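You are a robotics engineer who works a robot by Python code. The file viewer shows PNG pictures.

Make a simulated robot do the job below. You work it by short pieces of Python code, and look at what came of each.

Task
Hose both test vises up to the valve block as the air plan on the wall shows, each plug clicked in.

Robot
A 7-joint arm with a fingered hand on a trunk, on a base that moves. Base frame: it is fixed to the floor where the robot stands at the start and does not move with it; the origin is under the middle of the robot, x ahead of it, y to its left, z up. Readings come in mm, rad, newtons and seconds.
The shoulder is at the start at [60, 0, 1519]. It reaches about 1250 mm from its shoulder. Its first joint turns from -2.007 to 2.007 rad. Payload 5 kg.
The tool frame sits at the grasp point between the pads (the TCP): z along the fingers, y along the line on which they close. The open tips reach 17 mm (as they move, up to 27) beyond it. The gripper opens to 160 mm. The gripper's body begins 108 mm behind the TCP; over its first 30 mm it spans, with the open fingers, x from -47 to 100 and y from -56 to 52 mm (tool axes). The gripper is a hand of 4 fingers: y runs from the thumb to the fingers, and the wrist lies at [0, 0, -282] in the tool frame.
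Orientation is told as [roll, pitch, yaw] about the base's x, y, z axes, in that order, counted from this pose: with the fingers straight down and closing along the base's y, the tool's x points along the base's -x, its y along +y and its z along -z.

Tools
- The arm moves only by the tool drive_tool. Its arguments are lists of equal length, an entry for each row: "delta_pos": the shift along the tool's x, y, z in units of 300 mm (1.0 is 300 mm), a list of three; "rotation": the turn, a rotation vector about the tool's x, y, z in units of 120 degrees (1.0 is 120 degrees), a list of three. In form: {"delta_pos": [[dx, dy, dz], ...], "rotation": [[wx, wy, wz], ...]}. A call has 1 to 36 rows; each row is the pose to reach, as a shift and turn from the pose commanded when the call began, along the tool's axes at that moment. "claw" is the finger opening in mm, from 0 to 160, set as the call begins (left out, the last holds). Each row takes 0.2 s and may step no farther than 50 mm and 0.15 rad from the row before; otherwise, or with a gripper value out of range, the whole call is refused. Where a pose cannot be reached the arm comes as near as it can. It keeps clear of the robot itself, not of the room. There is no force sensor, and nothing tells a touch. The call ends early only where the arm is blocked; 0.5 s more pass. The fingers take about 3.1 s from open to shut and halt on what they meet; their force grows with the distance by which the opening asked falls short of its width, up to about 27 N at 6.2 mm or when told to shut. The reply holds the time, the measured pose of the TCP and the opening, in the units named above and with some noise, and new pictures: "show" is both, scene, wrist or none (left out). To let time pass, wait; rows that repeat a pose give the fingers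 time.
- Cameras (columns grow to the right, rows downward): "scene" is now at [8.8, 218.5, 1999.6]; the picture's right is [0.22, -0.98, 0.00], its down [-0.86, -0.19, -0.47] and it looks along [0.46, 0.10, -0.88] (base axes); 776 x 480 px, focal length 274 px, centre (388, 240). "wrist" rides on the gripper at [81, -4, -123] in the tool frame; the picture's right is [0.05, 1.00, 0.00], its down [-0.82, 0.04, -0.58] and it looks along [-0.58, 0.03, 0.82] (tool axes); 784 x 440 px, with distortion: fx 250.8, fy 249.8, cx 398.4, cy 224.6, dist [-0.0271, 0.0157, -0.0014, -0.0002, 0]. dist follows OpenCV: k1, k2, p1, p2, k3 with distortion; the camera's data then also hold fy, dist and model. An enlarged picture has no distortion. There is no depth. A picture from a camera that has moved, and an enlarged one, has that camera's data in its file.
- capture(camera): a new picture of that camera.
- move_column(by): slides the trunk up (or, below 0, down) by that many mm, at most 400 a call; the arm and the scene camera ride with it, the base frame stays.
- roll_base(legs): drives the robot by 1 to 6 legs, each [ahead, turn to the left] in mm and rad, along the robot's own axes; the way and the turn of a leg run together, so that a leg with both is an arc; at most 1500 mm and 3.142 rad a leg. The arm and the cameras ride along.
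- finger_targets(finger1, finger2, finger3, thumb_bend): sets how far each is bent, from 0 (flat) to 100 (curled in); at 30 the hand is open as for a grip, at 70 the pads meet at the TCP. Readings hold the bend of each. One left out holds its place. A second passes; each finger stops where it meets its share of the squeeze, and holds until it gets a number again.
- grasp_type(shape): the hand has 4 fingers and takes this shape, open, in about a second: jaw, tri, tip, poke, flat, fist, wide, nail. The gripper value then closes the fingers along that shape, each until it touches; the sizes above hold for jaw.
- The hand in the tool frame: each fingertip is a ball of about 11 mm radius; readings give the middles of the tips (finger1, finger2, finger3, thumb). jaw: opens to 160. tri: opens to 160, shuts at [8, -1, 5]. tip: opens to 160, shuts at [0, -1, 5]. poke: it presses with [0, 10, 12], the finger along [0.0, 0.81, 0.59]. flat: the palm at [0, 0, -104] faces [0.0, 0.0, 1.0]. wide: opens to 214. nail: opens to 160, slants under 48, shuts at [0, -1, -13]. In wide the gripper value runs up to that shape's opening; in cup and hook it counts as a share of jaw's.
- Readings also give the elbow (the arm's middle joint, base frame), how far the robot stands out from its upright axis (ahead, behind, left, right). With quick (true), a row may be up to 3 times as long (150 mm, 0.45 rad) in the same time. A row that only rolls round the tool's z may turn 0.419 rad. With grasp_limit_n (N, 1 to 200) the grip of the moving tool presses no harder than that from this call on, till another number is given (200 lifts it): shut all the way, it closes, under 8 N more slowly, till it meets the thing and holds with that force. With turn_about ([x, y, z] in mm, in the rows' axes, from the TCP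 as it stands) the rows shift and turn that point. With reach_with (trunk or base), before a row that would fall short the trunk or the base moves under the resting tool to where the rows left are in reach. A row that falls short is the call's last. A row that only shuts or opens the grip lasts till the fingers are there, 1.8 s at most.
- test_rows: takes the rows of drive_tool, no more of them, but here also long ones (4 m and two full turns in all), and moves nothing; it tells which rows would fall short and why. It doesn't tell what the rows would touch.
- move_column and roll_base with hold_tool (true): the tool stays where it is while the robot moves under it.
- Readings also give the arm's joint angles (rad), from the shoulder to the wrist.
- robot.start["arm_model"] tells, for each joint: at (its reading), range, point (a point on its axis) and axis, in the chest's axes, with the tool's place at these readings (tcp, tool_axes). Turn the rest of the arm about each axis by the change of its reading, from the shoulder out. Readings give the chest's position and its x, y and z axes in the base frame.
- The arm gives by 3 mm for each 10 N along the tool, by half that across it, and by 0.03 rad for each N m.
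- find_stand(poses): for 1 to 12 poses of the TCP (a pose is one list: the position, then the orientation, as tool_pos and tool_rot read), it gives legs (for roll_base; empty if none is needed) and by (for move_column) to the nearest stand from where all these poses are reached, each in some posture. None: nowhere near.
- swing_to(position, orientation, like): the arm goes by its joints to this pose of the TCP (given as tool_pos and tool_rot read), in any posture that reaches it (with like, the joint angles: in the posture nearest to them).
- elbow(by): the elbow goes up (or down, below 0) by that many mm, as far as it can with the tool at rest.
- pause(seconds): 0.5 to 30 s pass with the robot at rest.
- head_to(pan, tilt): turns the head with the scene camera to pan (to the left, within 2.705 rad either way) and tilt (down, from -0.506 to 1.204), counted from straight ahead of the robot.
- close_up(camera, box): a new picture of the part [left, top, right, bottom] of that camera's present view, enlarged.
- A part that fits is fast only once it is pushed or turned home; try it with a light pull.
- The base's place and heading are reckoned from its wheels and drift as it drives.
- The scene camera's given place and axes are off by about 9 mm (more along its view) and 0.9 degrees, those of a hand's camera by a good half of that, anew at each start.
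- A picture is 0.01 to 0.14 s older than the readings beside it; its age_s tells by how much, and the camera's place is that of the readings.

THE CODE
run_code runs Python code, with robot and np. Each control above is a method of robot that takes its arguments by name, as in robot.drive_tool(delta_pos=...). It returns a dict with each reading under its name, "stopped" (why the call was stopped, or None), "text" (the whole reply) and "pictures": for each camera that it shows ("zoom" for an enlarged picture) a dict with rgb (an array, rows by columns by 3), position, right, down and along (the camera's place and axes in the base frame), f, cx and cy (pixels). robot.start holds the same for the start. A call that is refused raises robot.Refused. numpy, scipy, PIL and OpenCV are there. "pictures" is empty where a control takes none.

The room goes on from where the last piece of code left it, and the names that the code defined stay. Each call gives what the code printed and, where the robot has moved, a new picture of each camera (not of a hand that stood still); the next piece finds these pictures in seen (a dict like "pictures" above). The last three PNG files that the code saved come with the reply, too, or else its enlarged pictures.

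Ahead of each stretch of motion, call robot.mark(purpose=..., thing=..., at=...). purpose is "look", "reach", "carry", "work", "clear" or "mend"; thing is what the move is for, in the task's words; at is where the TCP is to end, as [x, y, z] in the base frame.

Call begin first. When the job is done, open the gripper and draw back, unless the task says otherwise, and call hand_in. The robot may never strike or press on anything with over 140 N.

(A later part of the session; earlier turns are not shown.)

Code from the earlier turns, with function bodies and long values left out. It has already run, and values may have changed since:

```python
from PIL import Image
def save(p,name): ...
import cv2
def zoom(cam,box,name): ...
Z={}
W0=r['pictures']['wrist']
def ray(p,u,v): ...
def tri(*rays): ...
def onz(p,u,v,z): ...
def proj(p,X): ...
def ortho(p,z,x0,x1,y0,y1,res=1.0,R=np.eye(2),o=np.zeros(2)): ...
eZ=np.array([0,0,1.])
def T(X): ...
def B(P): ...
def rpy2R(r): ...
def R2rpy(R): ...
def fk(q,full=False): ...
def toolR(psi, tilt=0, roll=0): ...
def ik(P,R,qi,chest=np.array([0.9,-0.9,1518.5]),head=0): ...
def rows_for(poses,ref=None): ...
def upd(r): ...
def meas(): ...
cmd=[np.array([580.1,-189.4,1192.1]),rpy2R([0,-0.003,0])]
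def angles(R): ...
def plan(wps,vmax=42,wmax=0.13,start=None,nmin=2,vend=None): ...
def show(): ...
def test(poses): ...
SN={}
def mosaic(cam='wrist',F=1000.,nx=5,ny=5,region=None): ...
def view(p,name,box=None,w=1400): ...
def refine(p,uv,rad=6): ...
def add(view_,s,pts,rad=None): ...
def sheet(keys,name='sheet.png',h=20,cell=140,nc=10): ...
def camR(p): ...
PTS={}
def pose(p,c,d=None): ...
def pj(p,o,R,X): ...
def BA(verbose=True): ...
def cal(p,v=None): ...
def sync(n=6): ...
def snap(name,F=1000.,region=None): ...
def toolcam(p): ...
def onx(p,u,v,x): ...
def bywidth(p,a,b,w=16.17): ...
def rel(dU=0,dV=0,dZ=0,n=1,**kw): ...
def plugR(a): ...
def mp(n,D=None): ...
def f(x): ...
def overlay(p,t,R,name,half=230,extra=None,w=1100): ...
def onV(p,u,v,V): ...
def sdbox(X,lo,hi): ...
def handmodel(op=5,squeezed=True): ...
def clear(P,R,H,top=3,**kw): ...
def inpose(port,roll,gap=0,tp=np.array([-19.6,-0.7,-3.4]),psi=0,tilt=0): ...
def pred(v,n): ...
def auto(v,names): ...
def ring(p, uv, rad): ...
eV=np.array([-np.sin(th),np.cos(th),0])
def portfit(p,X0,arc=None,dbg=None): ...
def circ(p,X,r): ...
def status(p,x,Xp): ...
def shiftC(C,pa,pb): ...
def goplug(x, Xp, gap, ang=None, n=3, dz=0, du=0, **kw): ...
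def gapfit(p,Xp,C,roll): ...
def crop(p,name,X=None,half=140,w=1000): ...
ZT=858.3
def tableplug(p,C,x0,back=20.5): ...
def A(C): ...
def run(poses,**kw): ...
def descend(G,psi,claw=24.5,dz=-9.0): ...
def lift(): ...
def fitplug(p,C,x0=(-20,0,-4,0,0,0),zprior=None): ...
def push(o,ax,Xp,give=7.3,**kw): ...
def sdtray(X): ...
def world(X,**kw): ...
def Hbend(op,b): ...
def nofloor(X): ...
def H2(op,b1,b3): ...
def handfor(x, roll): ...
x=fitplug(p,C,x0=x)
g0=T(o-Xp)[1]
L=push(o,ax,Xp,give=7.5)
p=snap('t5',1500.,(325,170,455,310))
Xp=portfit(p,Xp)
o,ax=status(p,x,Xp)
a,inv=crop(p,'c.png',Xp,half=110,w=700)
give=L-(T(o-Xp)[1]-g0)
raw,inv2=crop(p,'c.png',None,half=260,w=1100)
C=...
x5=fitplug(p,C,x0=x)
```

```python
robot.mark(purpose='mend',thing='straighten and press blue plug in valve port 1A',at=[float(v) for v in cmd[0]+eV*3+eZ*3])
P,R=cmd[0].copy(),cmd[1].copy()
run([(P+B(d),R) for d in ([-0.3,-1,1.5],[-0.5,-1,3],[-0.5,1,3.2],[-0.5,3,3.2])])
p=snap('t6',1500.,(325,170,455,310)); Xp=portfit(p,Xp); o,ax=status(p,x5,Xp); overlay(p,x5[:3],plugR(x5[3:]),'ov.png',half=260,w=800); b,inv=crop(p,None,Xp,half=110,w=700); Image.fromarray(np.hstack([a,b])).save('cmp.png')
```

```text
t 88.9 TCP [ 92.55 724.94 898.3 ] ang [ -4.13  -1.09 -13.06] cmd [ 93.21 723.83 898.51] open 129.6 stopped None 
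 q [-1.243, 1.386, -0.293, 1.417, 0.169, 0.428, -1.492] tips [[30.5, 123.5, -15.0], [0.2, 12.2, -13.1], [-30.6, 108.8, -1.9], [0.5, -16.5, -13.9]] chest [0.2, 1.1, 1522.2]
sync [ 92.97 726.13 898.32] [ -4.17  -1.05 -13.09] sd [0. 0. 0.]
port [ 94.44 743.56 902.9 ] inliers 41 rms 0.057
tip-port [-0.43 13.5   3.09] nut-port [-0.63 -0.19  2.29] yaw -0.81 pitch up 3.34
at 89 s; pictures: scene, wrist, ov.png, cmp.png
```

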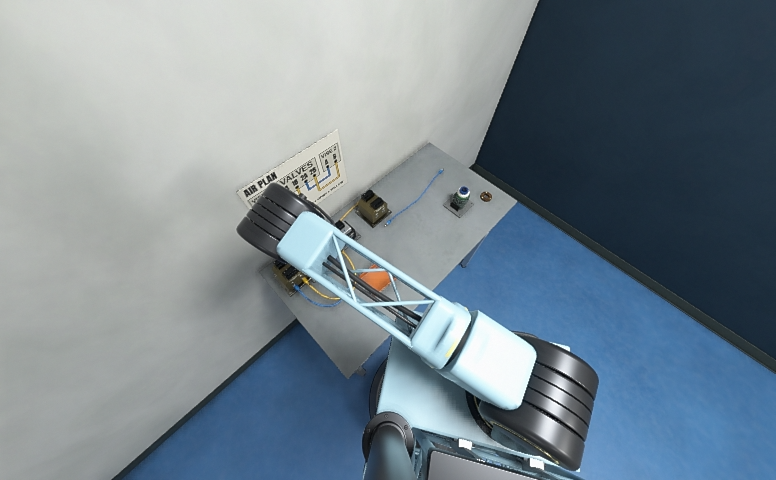

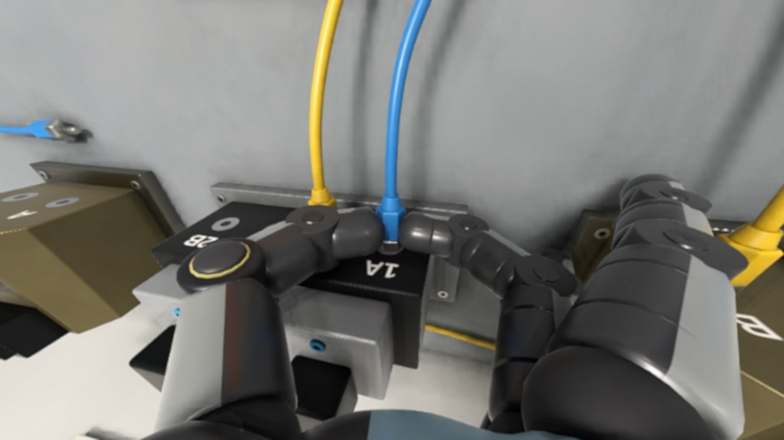

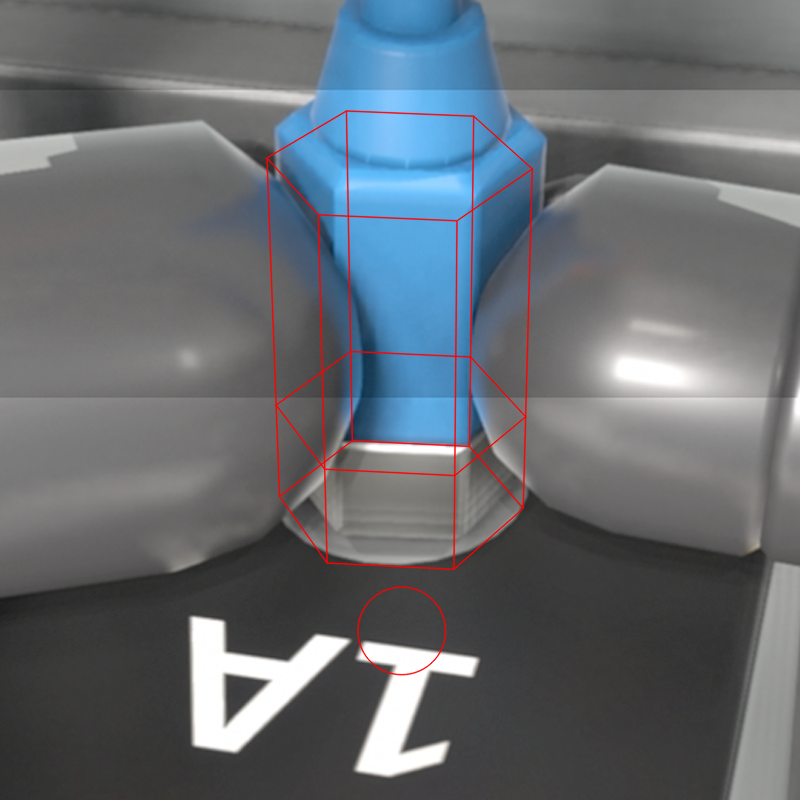

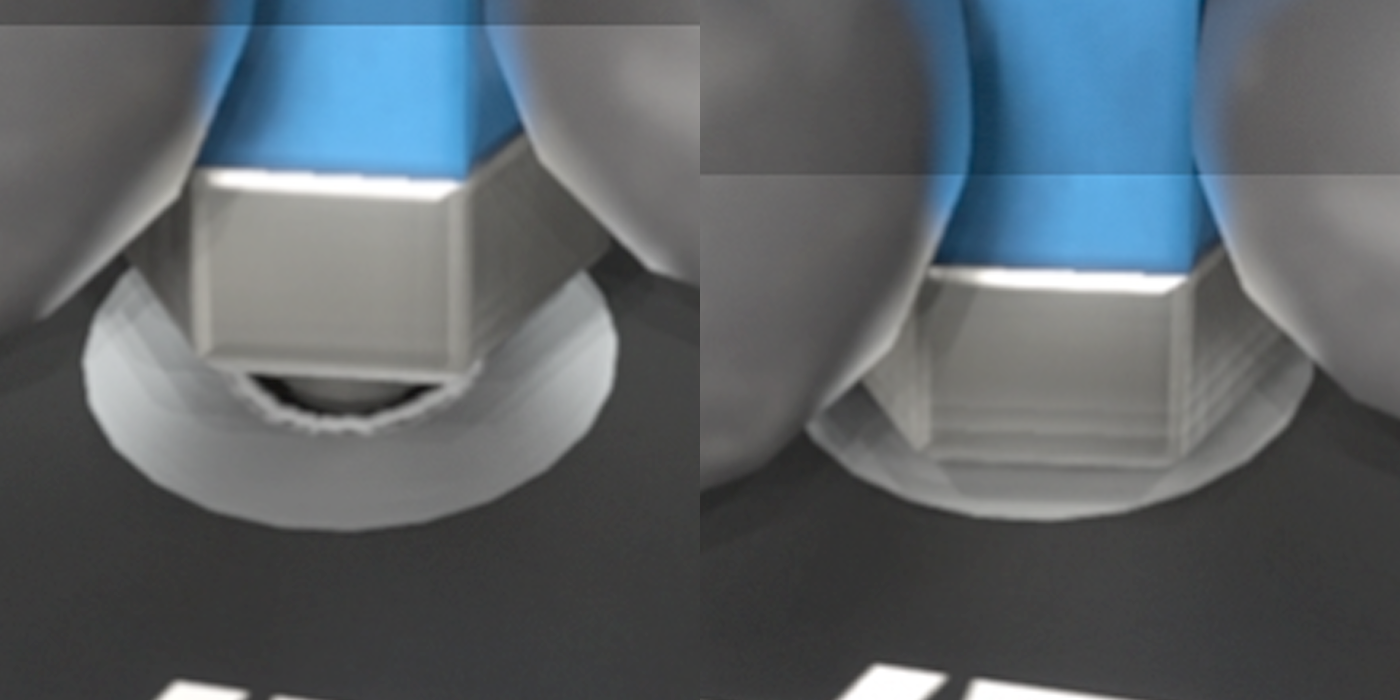

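```python
robot.mark(purpose='work',thing='press and check blue plug in valve port 1A',at=[float(v) for v in cmd[0]])
gapfit(p,Xp,{k:inv(v) for k,v in dict(nTL=(215,265),nTR=(489,272),fTL=(213,459),fTR=(484,466)).items()},-10)
rel(0,1.5,0)
p=snap('t7',1500.,(325,170,455,310)); Xp=portfit(p,Xp); o,ax=status(p,x5,Xp); a=b; b,inv=crop(p,None,Xp,half=110,w=700); Image.fromarray(np.hstack([a,b])).save('cmp.png')
```

```text
gap,roll,yaw,pitch [  0.82 -14.22  -2.36   2.87] rms 1.13
t 89.2 TCP [ 92.49 725.02 898.3 ] ang [ -4.13  -1.09 -13.06] cmd [ 92.97 727.63 898.32] open 129.7 stopped None 
 q [-1.243, 1.386, -0.293, 1.415, 0.169, 0.429, -1.492] tips [[30.5, 123.5, -15.0], [0.2, 12.2, -13.1], [-30.6, 108.8, -1.9], [0.5, -16.5, -13.9]] chest [0.2, 1.0, 1522.2]
sync [ 92.9  726.25 898.29] [ -4.17  -1.08 -13.1 ] sd [0. 0. 0.]
port [ 93.91 742.08 904.48] inliers 41 rms 0.04
tip-port [ 0.02 15.11  1.47] nut-port [-0.17  1.42  0.67] yaw -0.82 pitch up 3.31
at 89 s; pictures: scene, wrist, cmp.png
```

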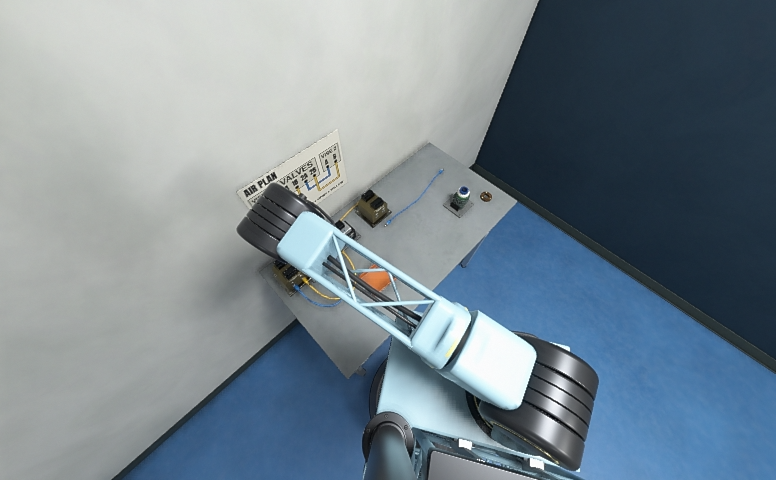

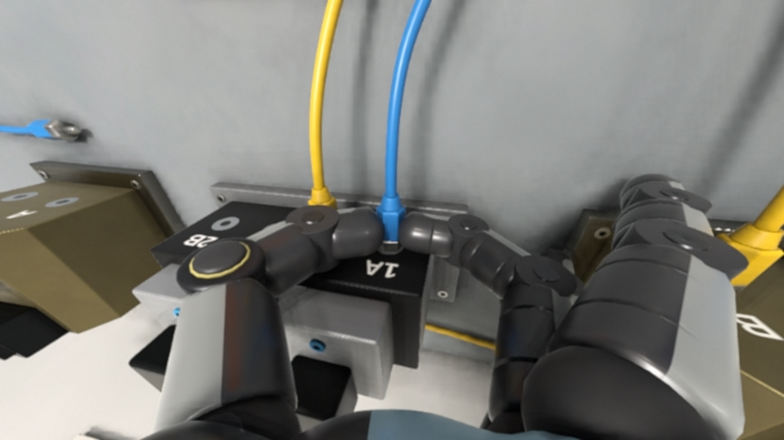

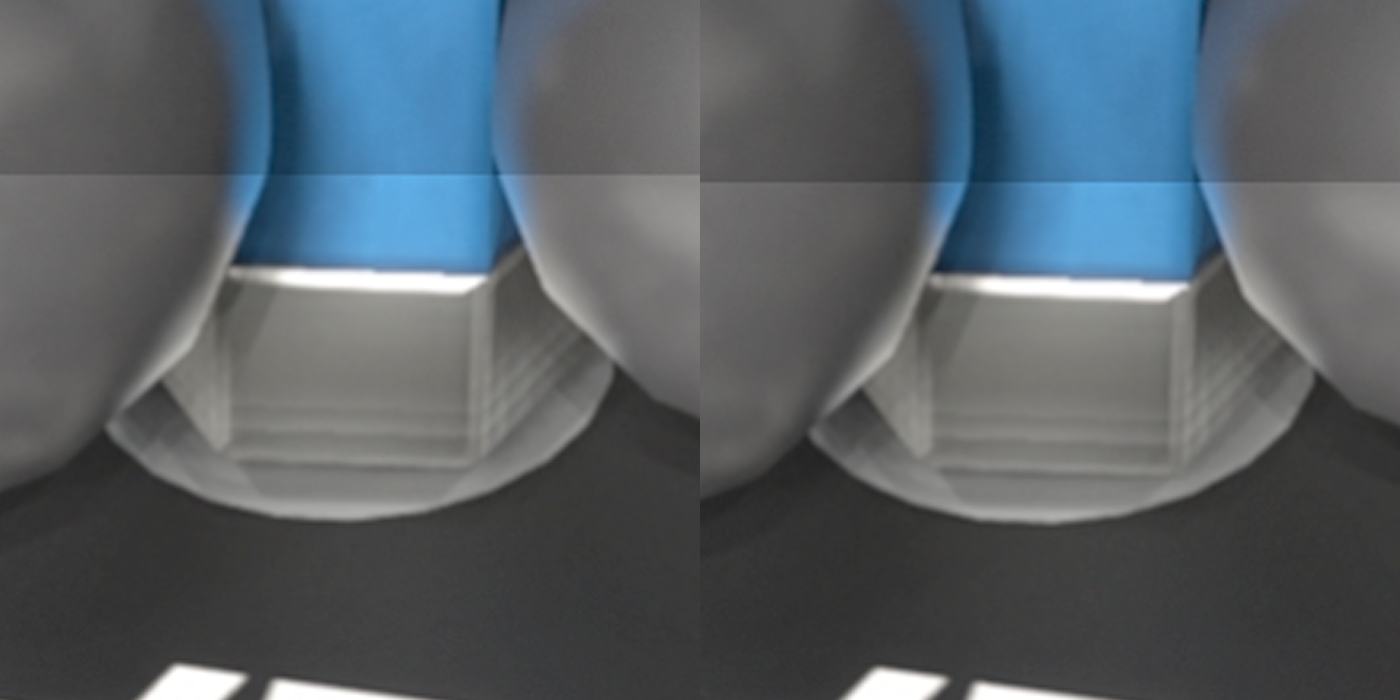

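```python
rel(0,-11.3,0,n=3)
p=snap('t8',1500.,(325,170,455,310)); Xp=portfit(p,Xp); o,ax=status(p,x5,Xp); a=b; b,inv=crop(p,None,Xp,half=110,w=700); Image.fromarray(np.hstack([a,b])).save('cmp.png')
print(clear(cmd[0]+B([0,-4,0]),cmd[1],H2(19,4,4),plugs=['p1B'],top=4))
```

```text
t 90.2 TCP [ 93.12 724.59 899.5 ] ang [ -3.73  -1.03 -12.83] cmd [ 92.9  714.95 898.29] open 129.0 stopped None 
 q [-1.241, 1.372, -0.29, 1.435, 0.176, 0.419, -1.51] tips [[30.5, 123.5, -15.0], [0.2, 12.5, -11.3], [-30.6, 108.8, -1.9], [0.5, -16.5, -13.9]] chest [1.0, 1.0, 1521.3]
sync [ 93.32 724.13 898.35] [ -3.84  -1.15 -12.76] sd [0. 0. 0.]
port [ 94.18 741.92 902.84] inliers 41 rms 0.034
tip-port [ 0.03 13.17  3.13] nut-port [-0.09 -0.53  2.35] yaw -0.51 pitch up 3.26
[(-1.6, 'f3', 'v1body'), (2.4, 'thumb', 'plugp1B'), (2.5, 'f3', 'v1plate'), (7.6, 'f2', 'vb')]
at 90 s; pictures: scene, wrist, cmp.png
```

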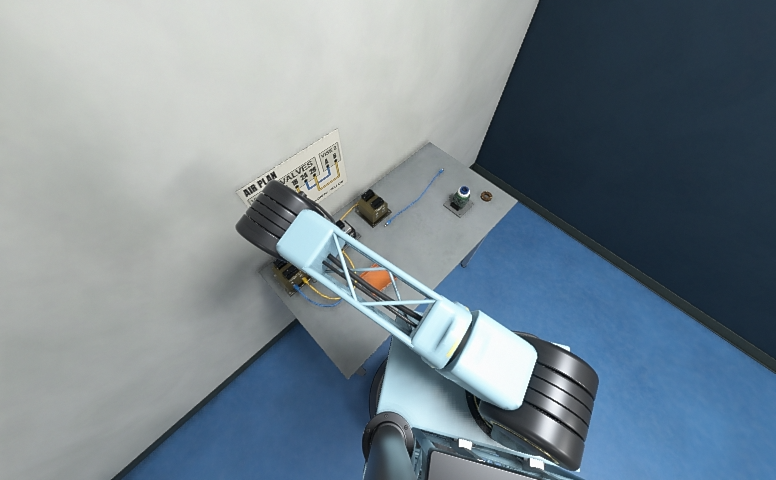

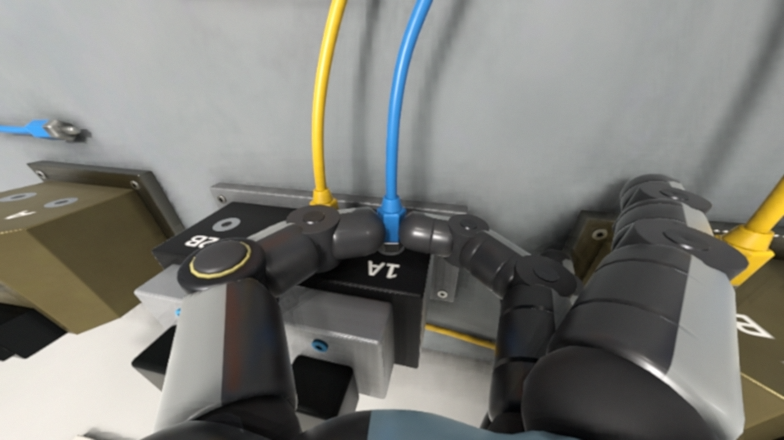

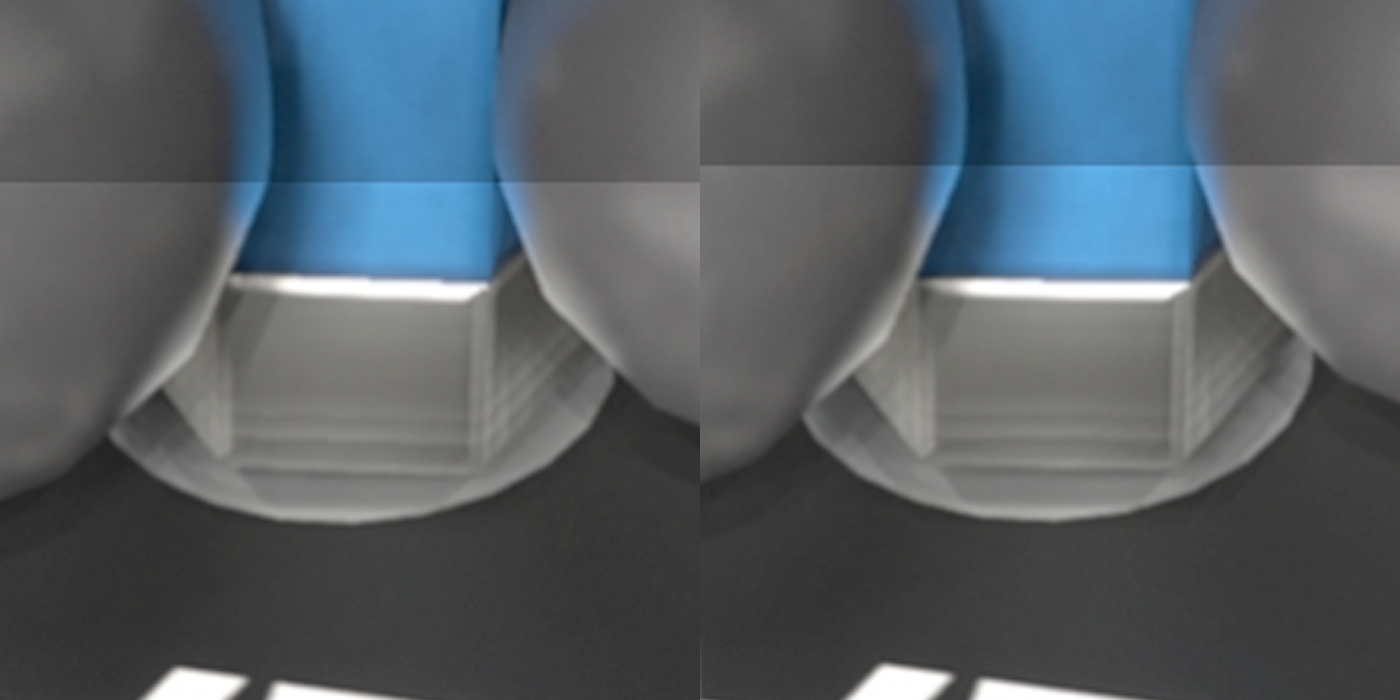

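```python
robot.mark(purpose='clear',thing='blue plug in valve port 1A',at=[float(v) for v in B([110,680,960])])
P,R=cmd[0].copy(),cmd[1].copy()
run([(P+B(d),R) for d in ([1,0,0.5],[2,0,2],[3,-2,6],[5,-8,16],[8,-20,32],[12,-32,50],[15,-38,60])],claw=20)
for port,pl in [('p2A',('p1B',)),('p2B',('p2A',)),('v2A',('p2B',)),('v2B',('v2A',))]:
    for roll in ((25,30,35,40,45) if port!='v2A' else (0,10,20)):
        print(port,roll,[clear(*inpose(port,roll,1,tp=np.array([-20.5,-.7,z])),H2(op,3,3),plugs=pl,top=2) for z,op in((-4.4,20),(-10,20))])
```

```text
t 92.2 TCP [109.14 680.93 960.4 ] ang [ -4.02  -1.2  -12.61] cmd [108.32 686.13 958.35] open 21.4 stopped None 
 q [-1.241, 1.234, -0.297, 1.637, 0.188, 0.354, -1.562] tips [[30.5, 123.5, -15.0], [0.1, 21.1, -11.6], [-29.5, 123.6, -13.7], [-1.0, -22.2, -14.3]] chest [-0.9, 0.9, 1522.1]
p2A 25 [[(3.8, 'f3', 'valve114'), (4.9, 'f3', 'knob114')], [(0.2, 'f3', 'valve114'), (3.8, 'f2', 'plugp1B')]]
p2A 30 [[(5.4, 'f3', 'knob114'), (6.3, 'thumb', 'vb')], [(4.9, 'f3', 'knob114'), (5.4, 'f3', 'valve114')]]
p2A 35 [[(6.3, 'thumb', 'vb'), (6.4, 'f3', 'knob114')], [(5.6, 'f3', 'knob114'), (6.0, 'thumb', 'vb')]]
p2A 40 [[(6.3, 'thumb', 'vb'), (8.1, 'f3', 'knob114')], [(5.8, 'thumb', 'vbplate'), (6.0, 'thumb', 'vb')]]
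p2A 45 [[(6.2, 'thumb', 'vbplate'), (6.3, 'thumb', 'vb')], [(2.9, 'thumb', 'vbplate'), (5.8, 'thumb', 'vb')]]
p2B 25 [[(-4.5, 'f3', 'valve114'), (5.7, 'f3', 'knob114')], [(-9.6, 'f3', 'valve114'), (3.8, 'f2', 'plugp2A')]]
p2B 30 [[(4.7, 'f3', 'valve114'), (6.1, 'f3', 'knob114')], [(-0.1, 'f3', 'valve114'), (5.6, 'f3', 'knob193')]]
p2B 35 [[(6.5, 'f3', 'knob114'), (8.3, 'f3', 'knob193')], [(6.3, 'f3', 'knob114'), (6.3, 'f3', 'knob193')]]
p2B 40 [[(7.8, 'f3', 'knob114'), (8.4, 'thumb', 'vb')], [(5.8, 'thumb', 'vbplate'), (6.9, 'f3', 'knob114')]]
p2B 45 [[(6.2, 'thumb', 'vbplate'), (7.4, 'wrist', 'v2jaw')], [(2.9, 'thumb', 'vbplate'), (7.2, 'wrist', 'v2jaw')]]
v2A 0 [[(-3.1, 'f3', 'vb'), (4.7, 'thumb', 'v2body')], [(-3.1, 'f3', 'vb'), (4.4, 'thumb', 'v2body')]]
v2A 10 [[(0.7, 'f3', 'vb'), (4.2, 'thumb', 'v2body')], [(-0.3, 'f3', 'vb'), (4.0, 'thumb', 'v2body')]]
v2A 20 [[(4.1, 'thumb', 'v2body'), (8.3, 'palm', 'v2jaw')], [(2.7, 'palm', 'v2jaw'), (3.7, 'thumb', 'v2body')]]
v2B 25 [[(-3.7, 'f3', 'v2jaw'), (8.3, 'thumb', 'v2body')], [(-7.5, 'f3', 'v2jaw'), (6.7, 'f2', 'plugv2A')]]
v2B 30 [[(-1.8, 'f3', 'v2jaw'), (8.3, 'thumb', 'v2body')], [(-5.8, 'f3', 'v2jaw'), (8.3, 'f2', 'v2body')]]
v2B 35 [[(0.8, 'f3', 'v2jaw'), (8.3, 'thumb', 'v2body')], [(-3.2, 'f3', 'v2jaw'), (7.5, 'thumb', 'v2plate')]]
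v2B 40 [[(4.1, 'f3', 'v2jaw'), (8.2, 'thumb', 'v2plate')], [(0.1, 'f3', 'v2jaw'), (4.0, 'thumb', 'v2plate')]]
v2B 45 [[(4.4, 'thumb', 'v2plate'), (7.8, 'f3', 'v2jaw')], [(0.7, 'thumb', 'v2plate'), (3.9, 'f3', 'v2jaw')]]
at 92 s; pictures: scene, wrist
```

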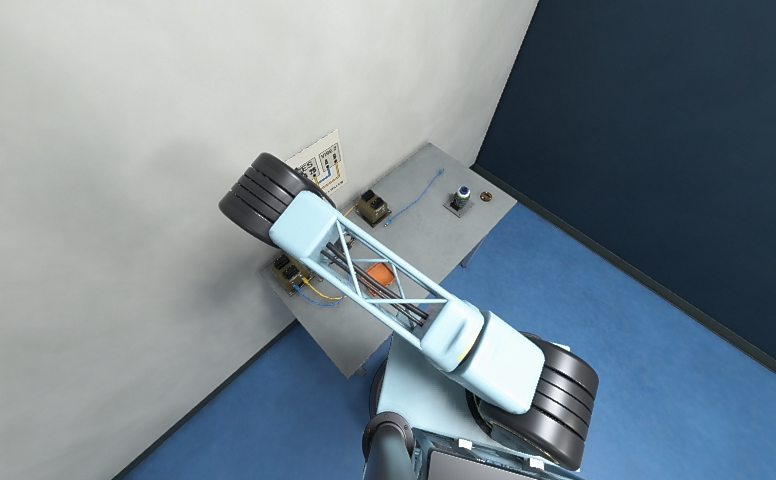

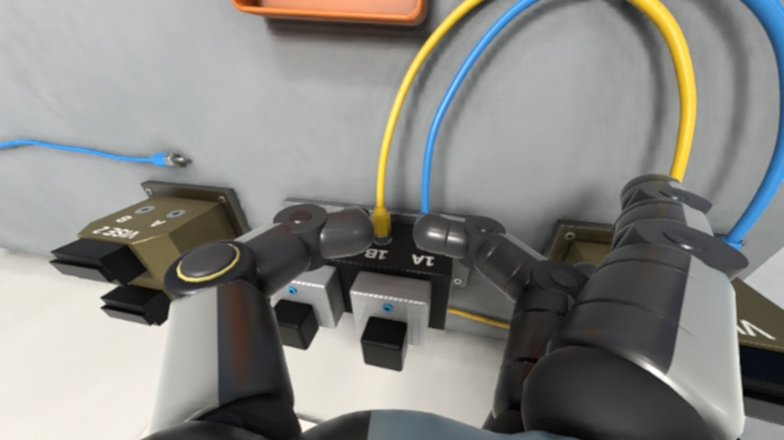

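```python
def rect(p,V,U0,U1,z0,z1,res=0.5):
    Us,Zs=np.meshgrid(np.arange(U0,U1,res),np.arange(z1,z0,-res)); X=B(np.c_[Us.ravel(),np.full(Us.size,V),Zs.ravel()]); uv=proj(p,X)
    return cv2.remap(p['rgb'],uv[:,0].reshape(Us.shape).astype('f4'),uv[:,1].reshape(Us.shape).astype('f4'),cv2.INTER_LINEAR)
add('w5',0.716636,dict(v2A=(137,364,9),v1A=(856,686,5),p1A=(639,588,6),v2FL=(270,366,5),vbFR=(433,450,4),vbFL=(691,574,3),v1FR=(788,614,3))); BA(False)
a=cal(SN['w5'],'w5'); b=cal(SN['s0'])
for V in (915,920,925,930,935,940,945):
    i1=rect(a,V,190,310,1010,1045).mean(2).astype('f4'); i2=rect(b,V,170,330,990,1065).mean(2).astype('f4')
    m=cv2.matchTemplate(i2,i1,cv2.TM_CCOEFF_NORMED); j=np.unravel_index(m.argmax(),m.shape); print(V,m.max().round(2),(np.array(j)-40)*.5)
Image.fromarray(np.vstack([rect(a,930,150,350,990,1065),rect(b,930,150,350,990,1065)])).save('r.png')
```

```text
cost 9.815946351197406 w [ 2.54 -0.28 -0.99] [ 0.18  0.05 -0.06] sd [0.49 0.59 0.93] [0.09 0.06 0.09] s [-4.68 -3.51 10.26] [ 0.49  0.2  -0.53]
bad [] [ 0.47  0.24  0.21 -0.33]
915 0.81 [-12.   -3.5]
920 0.81 [-6.5 -2. ]
925 0.79 [-1.  0.]
930 0.77 [4.5 1.5]
935 0.72 [10.  3.]
940 0.68 [15.5  5. ]
945 0.53 [20.   6.5]
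at 92 s; pictures: r.png
```

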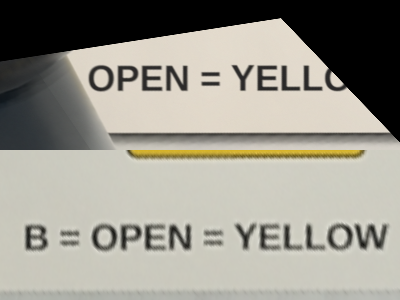

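```python
WALL=926.7
sync(1)
ps=plan([([170,690,1030],(25,0,-4)),([270,760,1040],(75,0,0)),([292,805,1000],(90,0,0))],vmax=40,wmax=0.14)
ps2=plan([([292,828,885],(90,0,0))],start=ps[-1]); ps3=plan([([292,500,885],(90,0,0))],start=ps2[-1])
test(ps+ps2+ps3); print(min(clear(P+[0,0,-27],R,handmodel(26,False))[0] for P,R in ps))
robot.mark(purpose='reach',thing='yellow hose behind the valve block',at=[float(v) for v in B([292,828,885])])
run(ps,claw=115)
p=snap('u1',700.); print(view(p,'u.png',w=1568))
```

```text
sync [109.5  682.18 958.47] [ -4.03  -1.13 -12.72] sd [0. 0. 0.]
29 every row is in reach
fingertips at the last pose, as now bent (base frame): [[472.0, 147.0, 902.0], [501.0, 250.0, 899.0], [421.0, 179.0, 901.0], [525.0, 287.0, 901.0]]
(28.6, 'f3', 'v1body')
t 95.6 TCP [ 292.18  802.21 1002.7 ] ang [90.06 -0.11 -0.  ] cmd [ 292.  805. 1000.] open 111.9 stopped None 
 q [-0.407, 1.37, 0.555, 1.194, -0.812, 0.794, -2.986] tips [[30.5, 123.5, -15.0], [0.0, 68.0, 6.6], [-30.6, 123.1, -13.5], [-0.6, -69.9, 3.1]] chest [-1.3, -0.3, 1523.2]
sync [ 291.68  803.94 1001.56] [89.94 -0.1   0.  ] sd [0. 0. 0.]
0.716636197440585
at 96 s; pictures: scene, wrist, u.png
```

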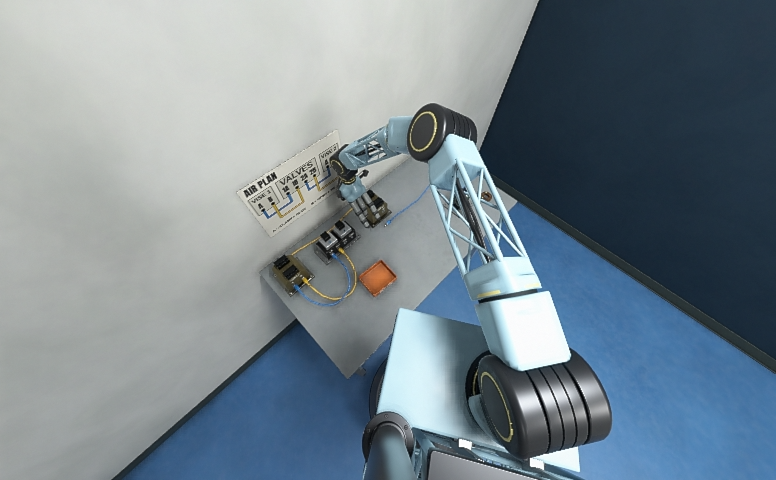

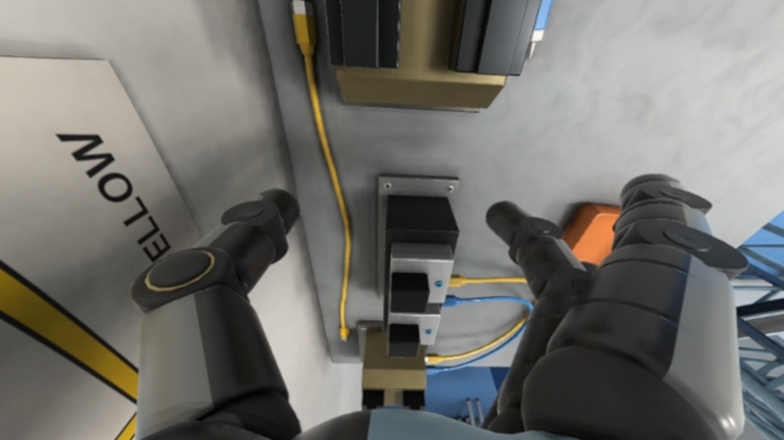

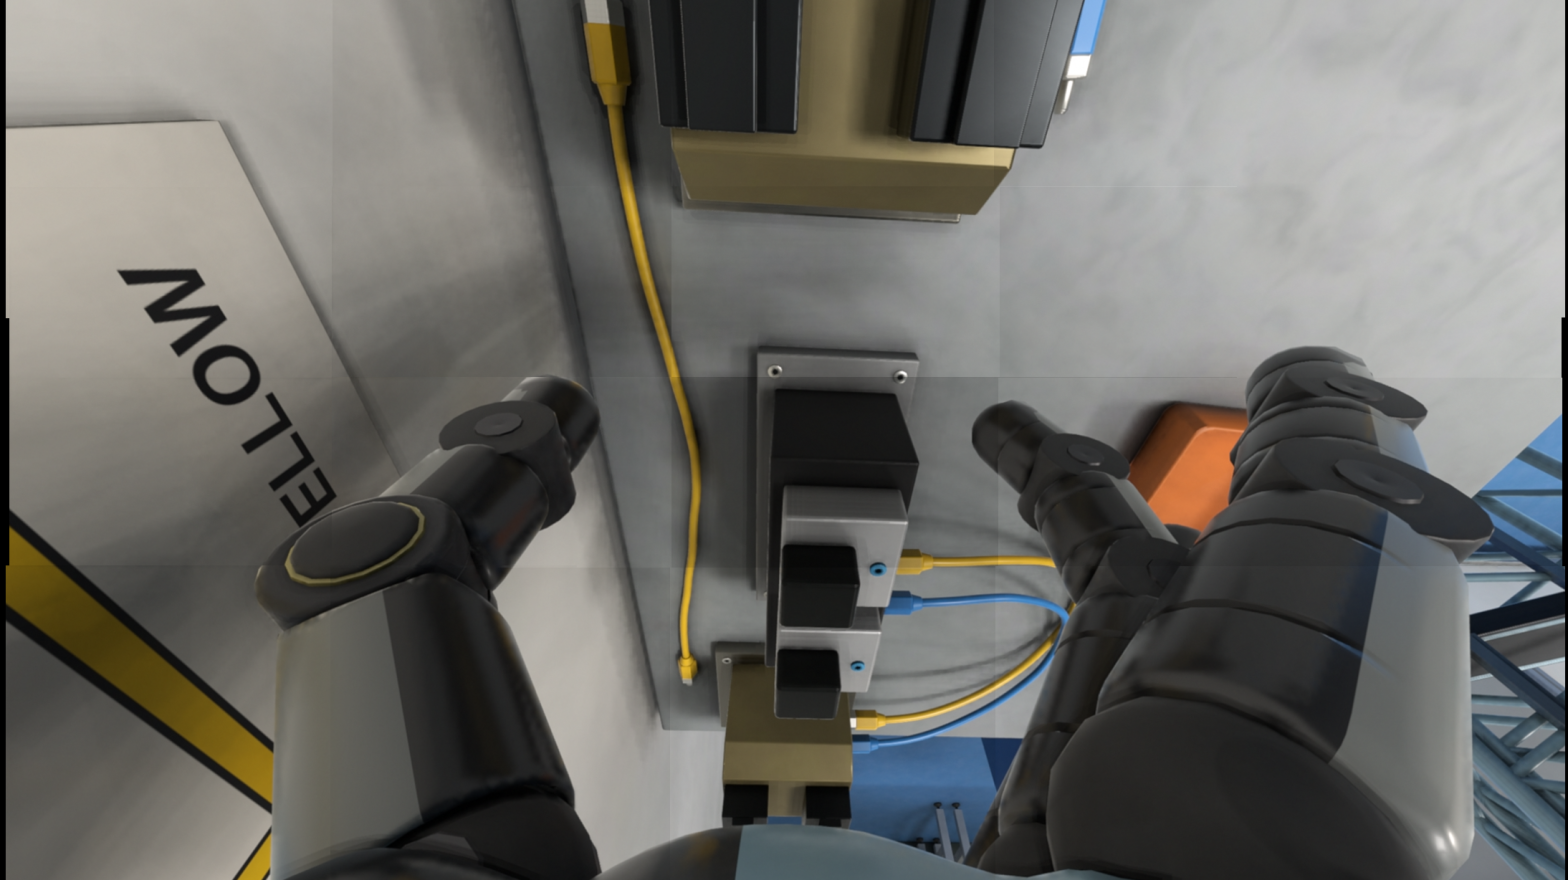

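```python
k=.716636; c=cal(p); tc=toolcam(p)
for uv in [(598,22),(611,100),(622,170),(648,290),(678,390),(694,460),(690,570),(684,650),(687,684)]: print('hose',T(onz(c,uv[0]/k,uv[1]/k,ZT+4)))
print('edge',[T(onz(c,u/k,v/k,ZT)) for u,v in [(512,2),(551,185),(588,378)]])
print('plates',[T(onz(c,u/k,v/k,ZT+12)) for u,v in [(757,351),(918,358),(682,206),(960,220)]])
print('jaws',[T(onz(c,u/k,v/k,983.5)) for u,v in [(686,128),(755,131),(957,143),(1022,146)]])
for n,(u,v),xx in [('th IP',(498,425),14),('th MP',(355,545),18),('th MP edge',(257,590),16),('f2 DIP',(1083,455),12),('f2 PIP',(1143,565),14)]: print(n,onx(tc,u/k,v/k,xx))
tc0=toolcam(W0)
for n,(u,v),xx in [('th IP',(219,211),14),('th MP',(206,263),18),('th MP edge',(161,283),16)]: print('160',n,onx(tc0,u,v,xx))
Z['o']=zoom('scene',[320,140,400,230],'o.png')
```

```text
hose [394.77 886.28 862.3 ]
hose [369.1  885.19 862.3 ]
hose [342.63 884.37 862.3 ]
hose [287.62 878.93 862.3 ]
hose [229.05 868.18 862.3 ]
hose [178.02 862.1  862.3 ]
hose [ 72.52 872.06 862.3 ]
hose [-32.55 884.71 862.3 ]
hose [-87.47 886.08 862.3 ]
edge [array([399.5 , 920.82, 858.3 ]), array([334.11, 920.17, 858.3 ]), array([232.15, 921.6 , 858.3 ])]
plates [array([259.8 , 821.19, 870.3 ]), array([260.23, 732.6 , 870.3 ]), array([330.22, 856.36, 870.3 ]), array([330.94, 726.21, 870.3 ])]
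jaws [array([366.61, 831.44, 983.5 ]), array([366.85, 815.  , 983.5 ]), array([366.92, 766.14, 983.5 ]), array([367.12, 750.22, 983.5 ])]
th IP [ 14.   -69.9  -21.66]
th MP [ 18.   -71.13 -65.13]
th MP edge [ 16.   -81.04 -73.16]
f2 DIP [ 12.    74.8  -20.66]
f2 PIP [ 14.    67.08 -59.34]
160 th IP [ 14.   -84.87 -21.58]
160 th MP [ 18.   -65.32 -60.74]
160 th MP edge [ 16.   -75.61 -68.63]
at 96 s; pictures: o.png
```

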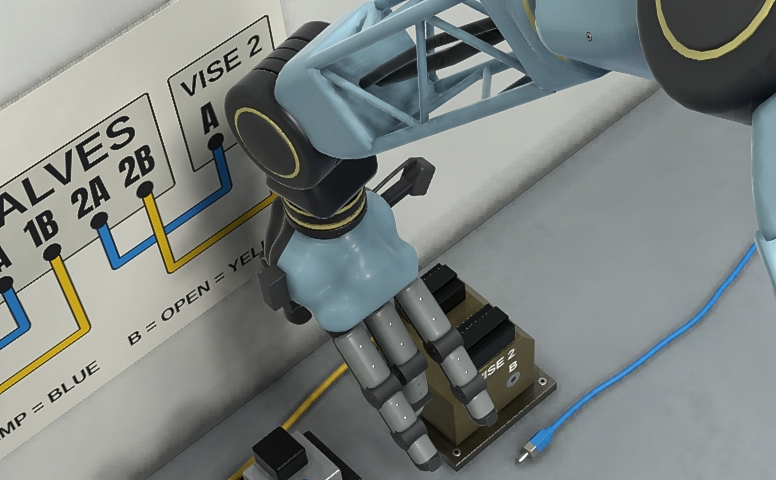

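```python
zc=cal(zoom('scene',[320,140,400,230],'o.png')); P,R=cmd
def ony(pc,u,v,y=0):
    o,d=ray(pc,u,v); o=R.T@(o-P); d=R.T@d; return o+d*(y-o[1])/d[1]
for n,uv,y in [('cam box',(421,176),0),('cam low',(416,196),0),('cam out',(436,168),0),('left box',(274,288),0),('left low',(277,311),0),('left out',(260,272),0),('palm corner',(335,333),50),('f3 tip',(428,455),123),('f1 tip',(483,413),123)]: print(n,ony(zc,*uv,y))
print(proj(zc,P+R@[81,-4,-123]),proj(zc,P+R@[-81,-4,-123]),proj(zc,P+R@[0,0,-282]))
Z['o2']=zoom('scene',[330,155,375,205],'o.png')
```

```text
cam box [  89.65    0.   -144.59]
cam low [  82.91    0.   -127.45]
cam out [ 105.1     0.   -141.54]
left box [ -57.37    0.   -139.67]
left low [ -59.53    0.   -114.04]
left out [ -65.35    0.   -165.2 ]
palm corner [ -44.73   50.   -120.78]
f3 tip [-27.81 123.   -14.45]
f1 tip [ 32.13 123.   -10.21]
[[411.08 198.4 ]] [[249.32 316.97]] [[308.02 104.83]]
at 96 s; pictures: o.png
```

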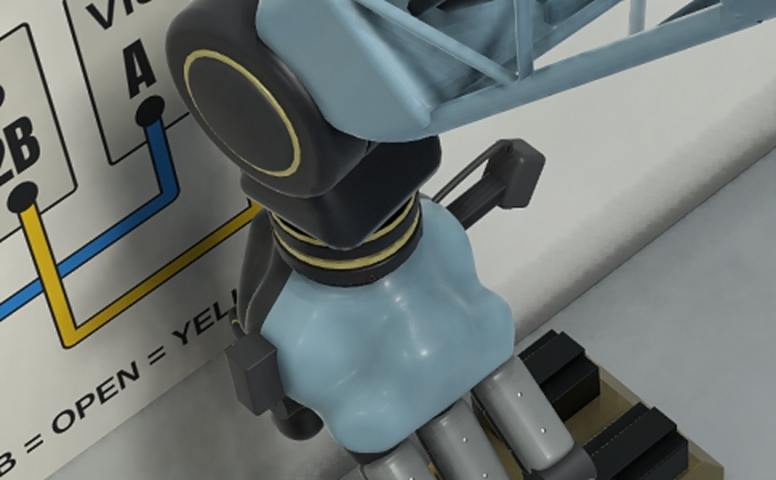

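```python
ps=plan([([293,824,950],(90,0,2)),([293,827,895],(90,0,2.5)),([293,827,878],(90,0,2.5))],vmax=20)
test(ps); run(ps)
p=snap('u2',700.); print(view(p,'u.png',w=1568))
```

```text
9 every row is in reach
fingertips at the last pose, as now bent (base frame): [[648.0, 425.0, 899.0], [651.0, 487.0, 876.0], [597.0, 457.0, 897.0], [725.0, 604.0, 872.0]]
t 97.8 TCP [293.69 828.06 878.8 ] ang [90.12 -0.    2.46] cmd [293. 827. 878.] open 111.9 stopped None 
 q [-0.393, 1.751, 0.902, 0.801, -1.197, 1.016, -3.014] tips [[30.5, 123.5, -15.0], [0.0, 68.0, 6.6], [-30.6, 123.1, -13.5], [-0.6, -69.9, 3.1]] chest [-1.7, 0.6, 1524.6]
sync [293.38 826.99 877.52] [90.06  0.1   2.45] sd [0. 0. 0.]
0.716636197440585
at 98 s; pictures: scene, wrist, u.png
```

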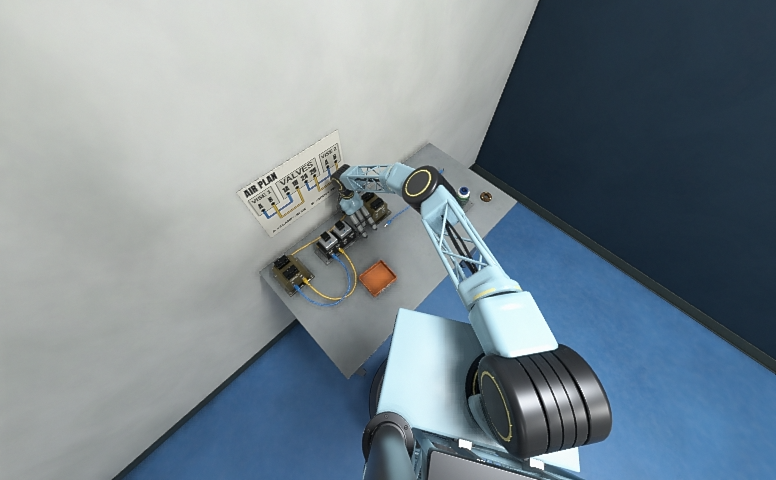

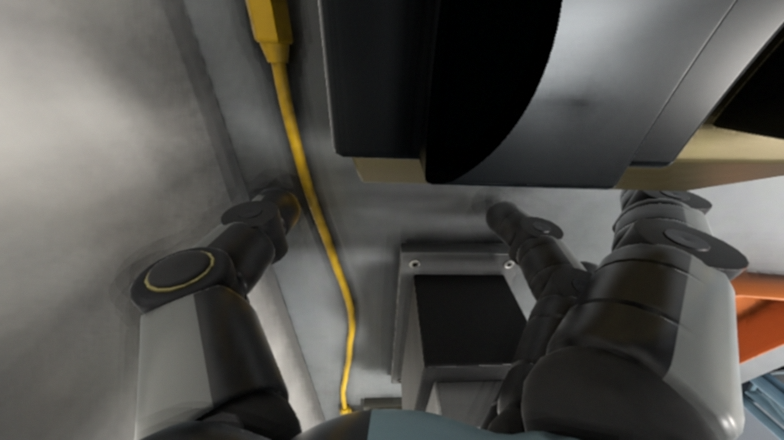

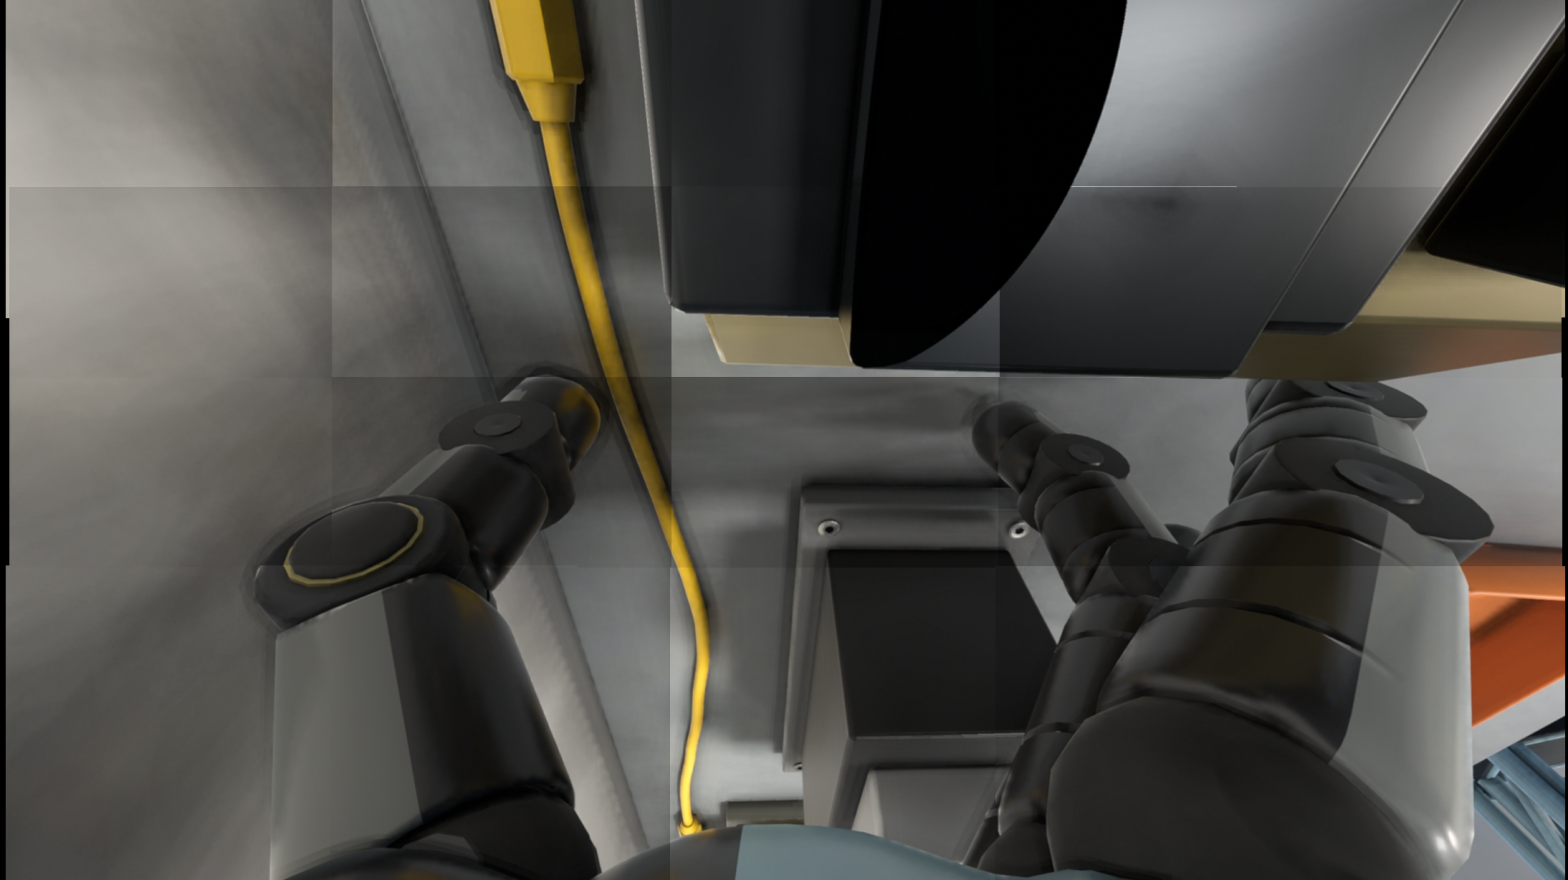

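```python
c2=cal(p); c1=cal(SN['u1'])
a1=refine(SN['u1'],np.array([775,371])/k,4); b1=refine(SN['u1'],np.array([901,376])/k,4); a2=refine(p,np.array([828,528])/k,6); b2=refine(p,np.array([1018,530])/k,6)
zs=PTS['vbFR'][2]; print(T(PTS['vbFR']))
for c_,a_,b_ in((c1,a1,b1),(c2,a2,b2)):
    A_,B_=T(onz(c_,*a_,zs)),T(onz(c_,*b_,zs)); print(A_,B_,np.linalg.norm(A_-B_),c_['position'][2]-zs)
print('thumb bottom',T(cmd[0]+cmd[1]@[-0.6,-69.9,3.1])-[0,0,13])
```

```text
[248.01 740.6  873.28]
[249.38 810.93 873.28] [249.41 741.38 873.28] 69.54740430722774 252.2693324748957
[251.4  810.13 873.28] [251.85 741.04 873.28] 69.08948151146554 127.77191799661125
thumb bottom [292.7  896.7  858.44]
at 98 s; pictures: none, as the robot has not moved
```

```python
robot.mark(purpose='work',thing='draw the rear yellow hose forward through the gap',at=[float(v) for v in B([293,520,877])])
ps=plan([([292.5,815,876.8],(90,0,2.5)),([292.5,690,876.8],(90,0,2.5))],vmax=14)
run(ps)
p=snap('u3',500.); print(view(p,'u.png',w=1176)); zoom('scene',[310,170,420,260],'o.png');
```

```text
t 100.6 TCP [294.05 696.   880.4 ] ang [89.43 -0.17  1.15] cmd [292.5 690.  876.8] open 117.5 stopped None 
 q [-0.176, 1.576, 0.754, 1.375, -1.367, 0.791, -2.677] tips [[30.5, 123.5, -15.0], [0.0, 68.0, 6.6], [-30.6, 123.1, -13.5], [-0.9, -77.8, 3.6]] chest [1.4, 0.7, 1521.1]
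sync [292.23 694.16 880.43] [89.82 -0.04  0.96] sd [0. 0. 0.]
0.7528809218950064
at 101 s; pictures: scene, wrist, u.png, o.png
```

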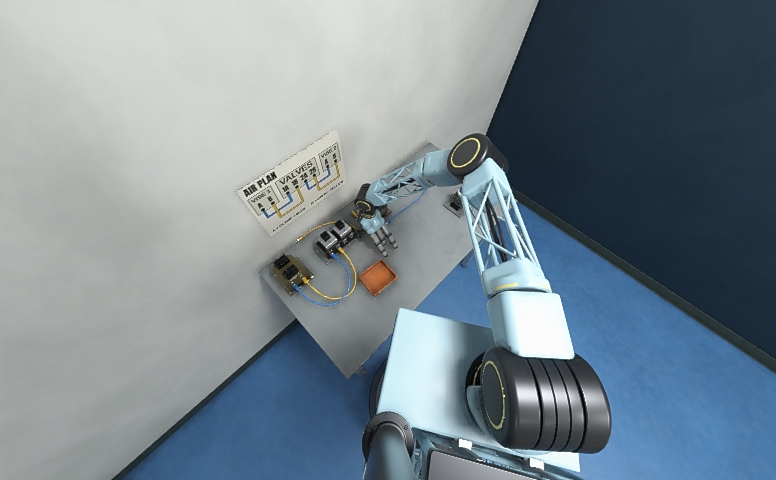

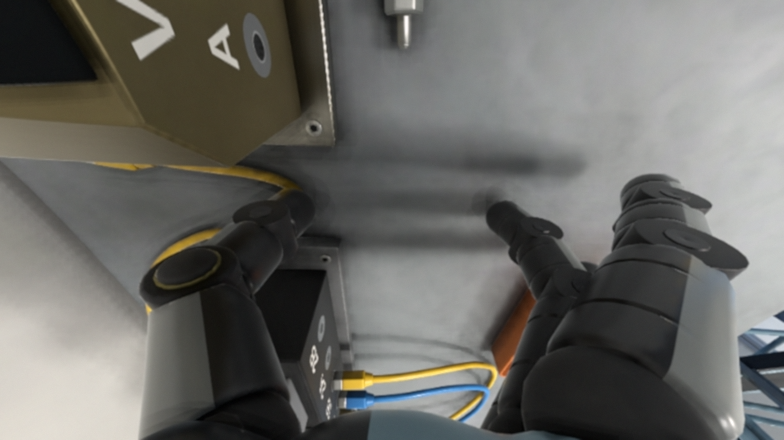

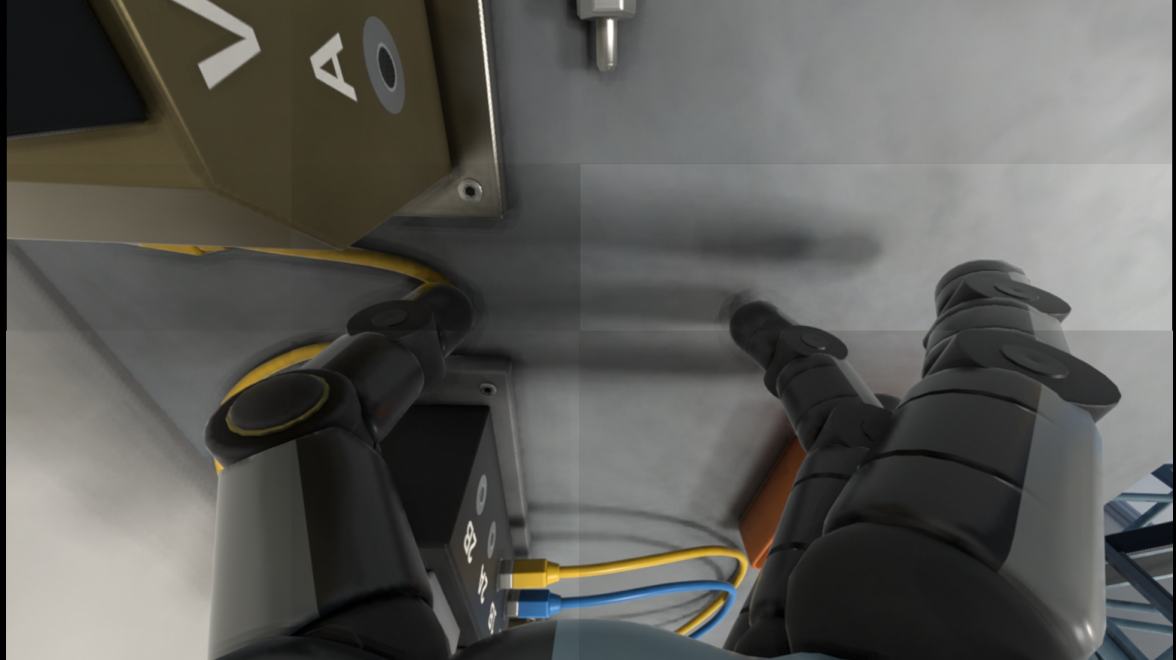

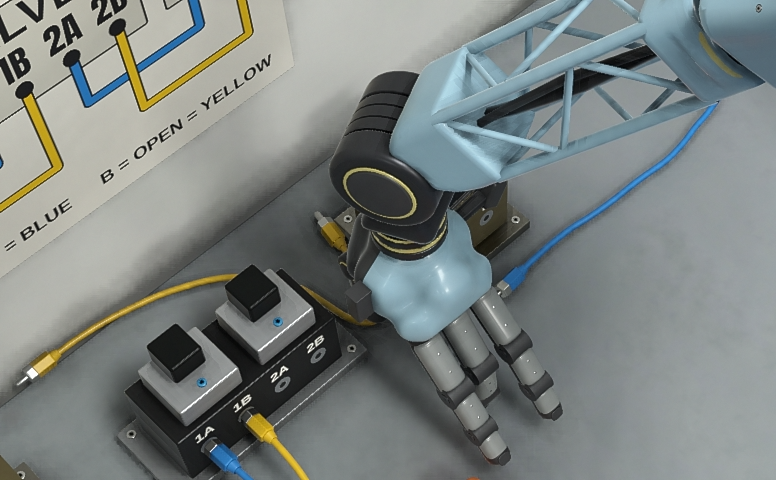

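```python
q=zoom('wrist',[215,150,345,260],'a.png'); tc=toolcam(q)
for y in(-69.9,-77.8): print(proj(tc,[0,y,3.1]), 13*q['f']/((np.array([0,y,3.1])-tc['position'])@tc['along']))
c=cal(q); 
zoom('scene',[335,200,385,240],'b.png');
```

```text
[[380.39 242.12]] 86.97526502483275
[[326.74 239.74]] 87.11566980899403
at 101 s; pictures: a.png, b.png
```

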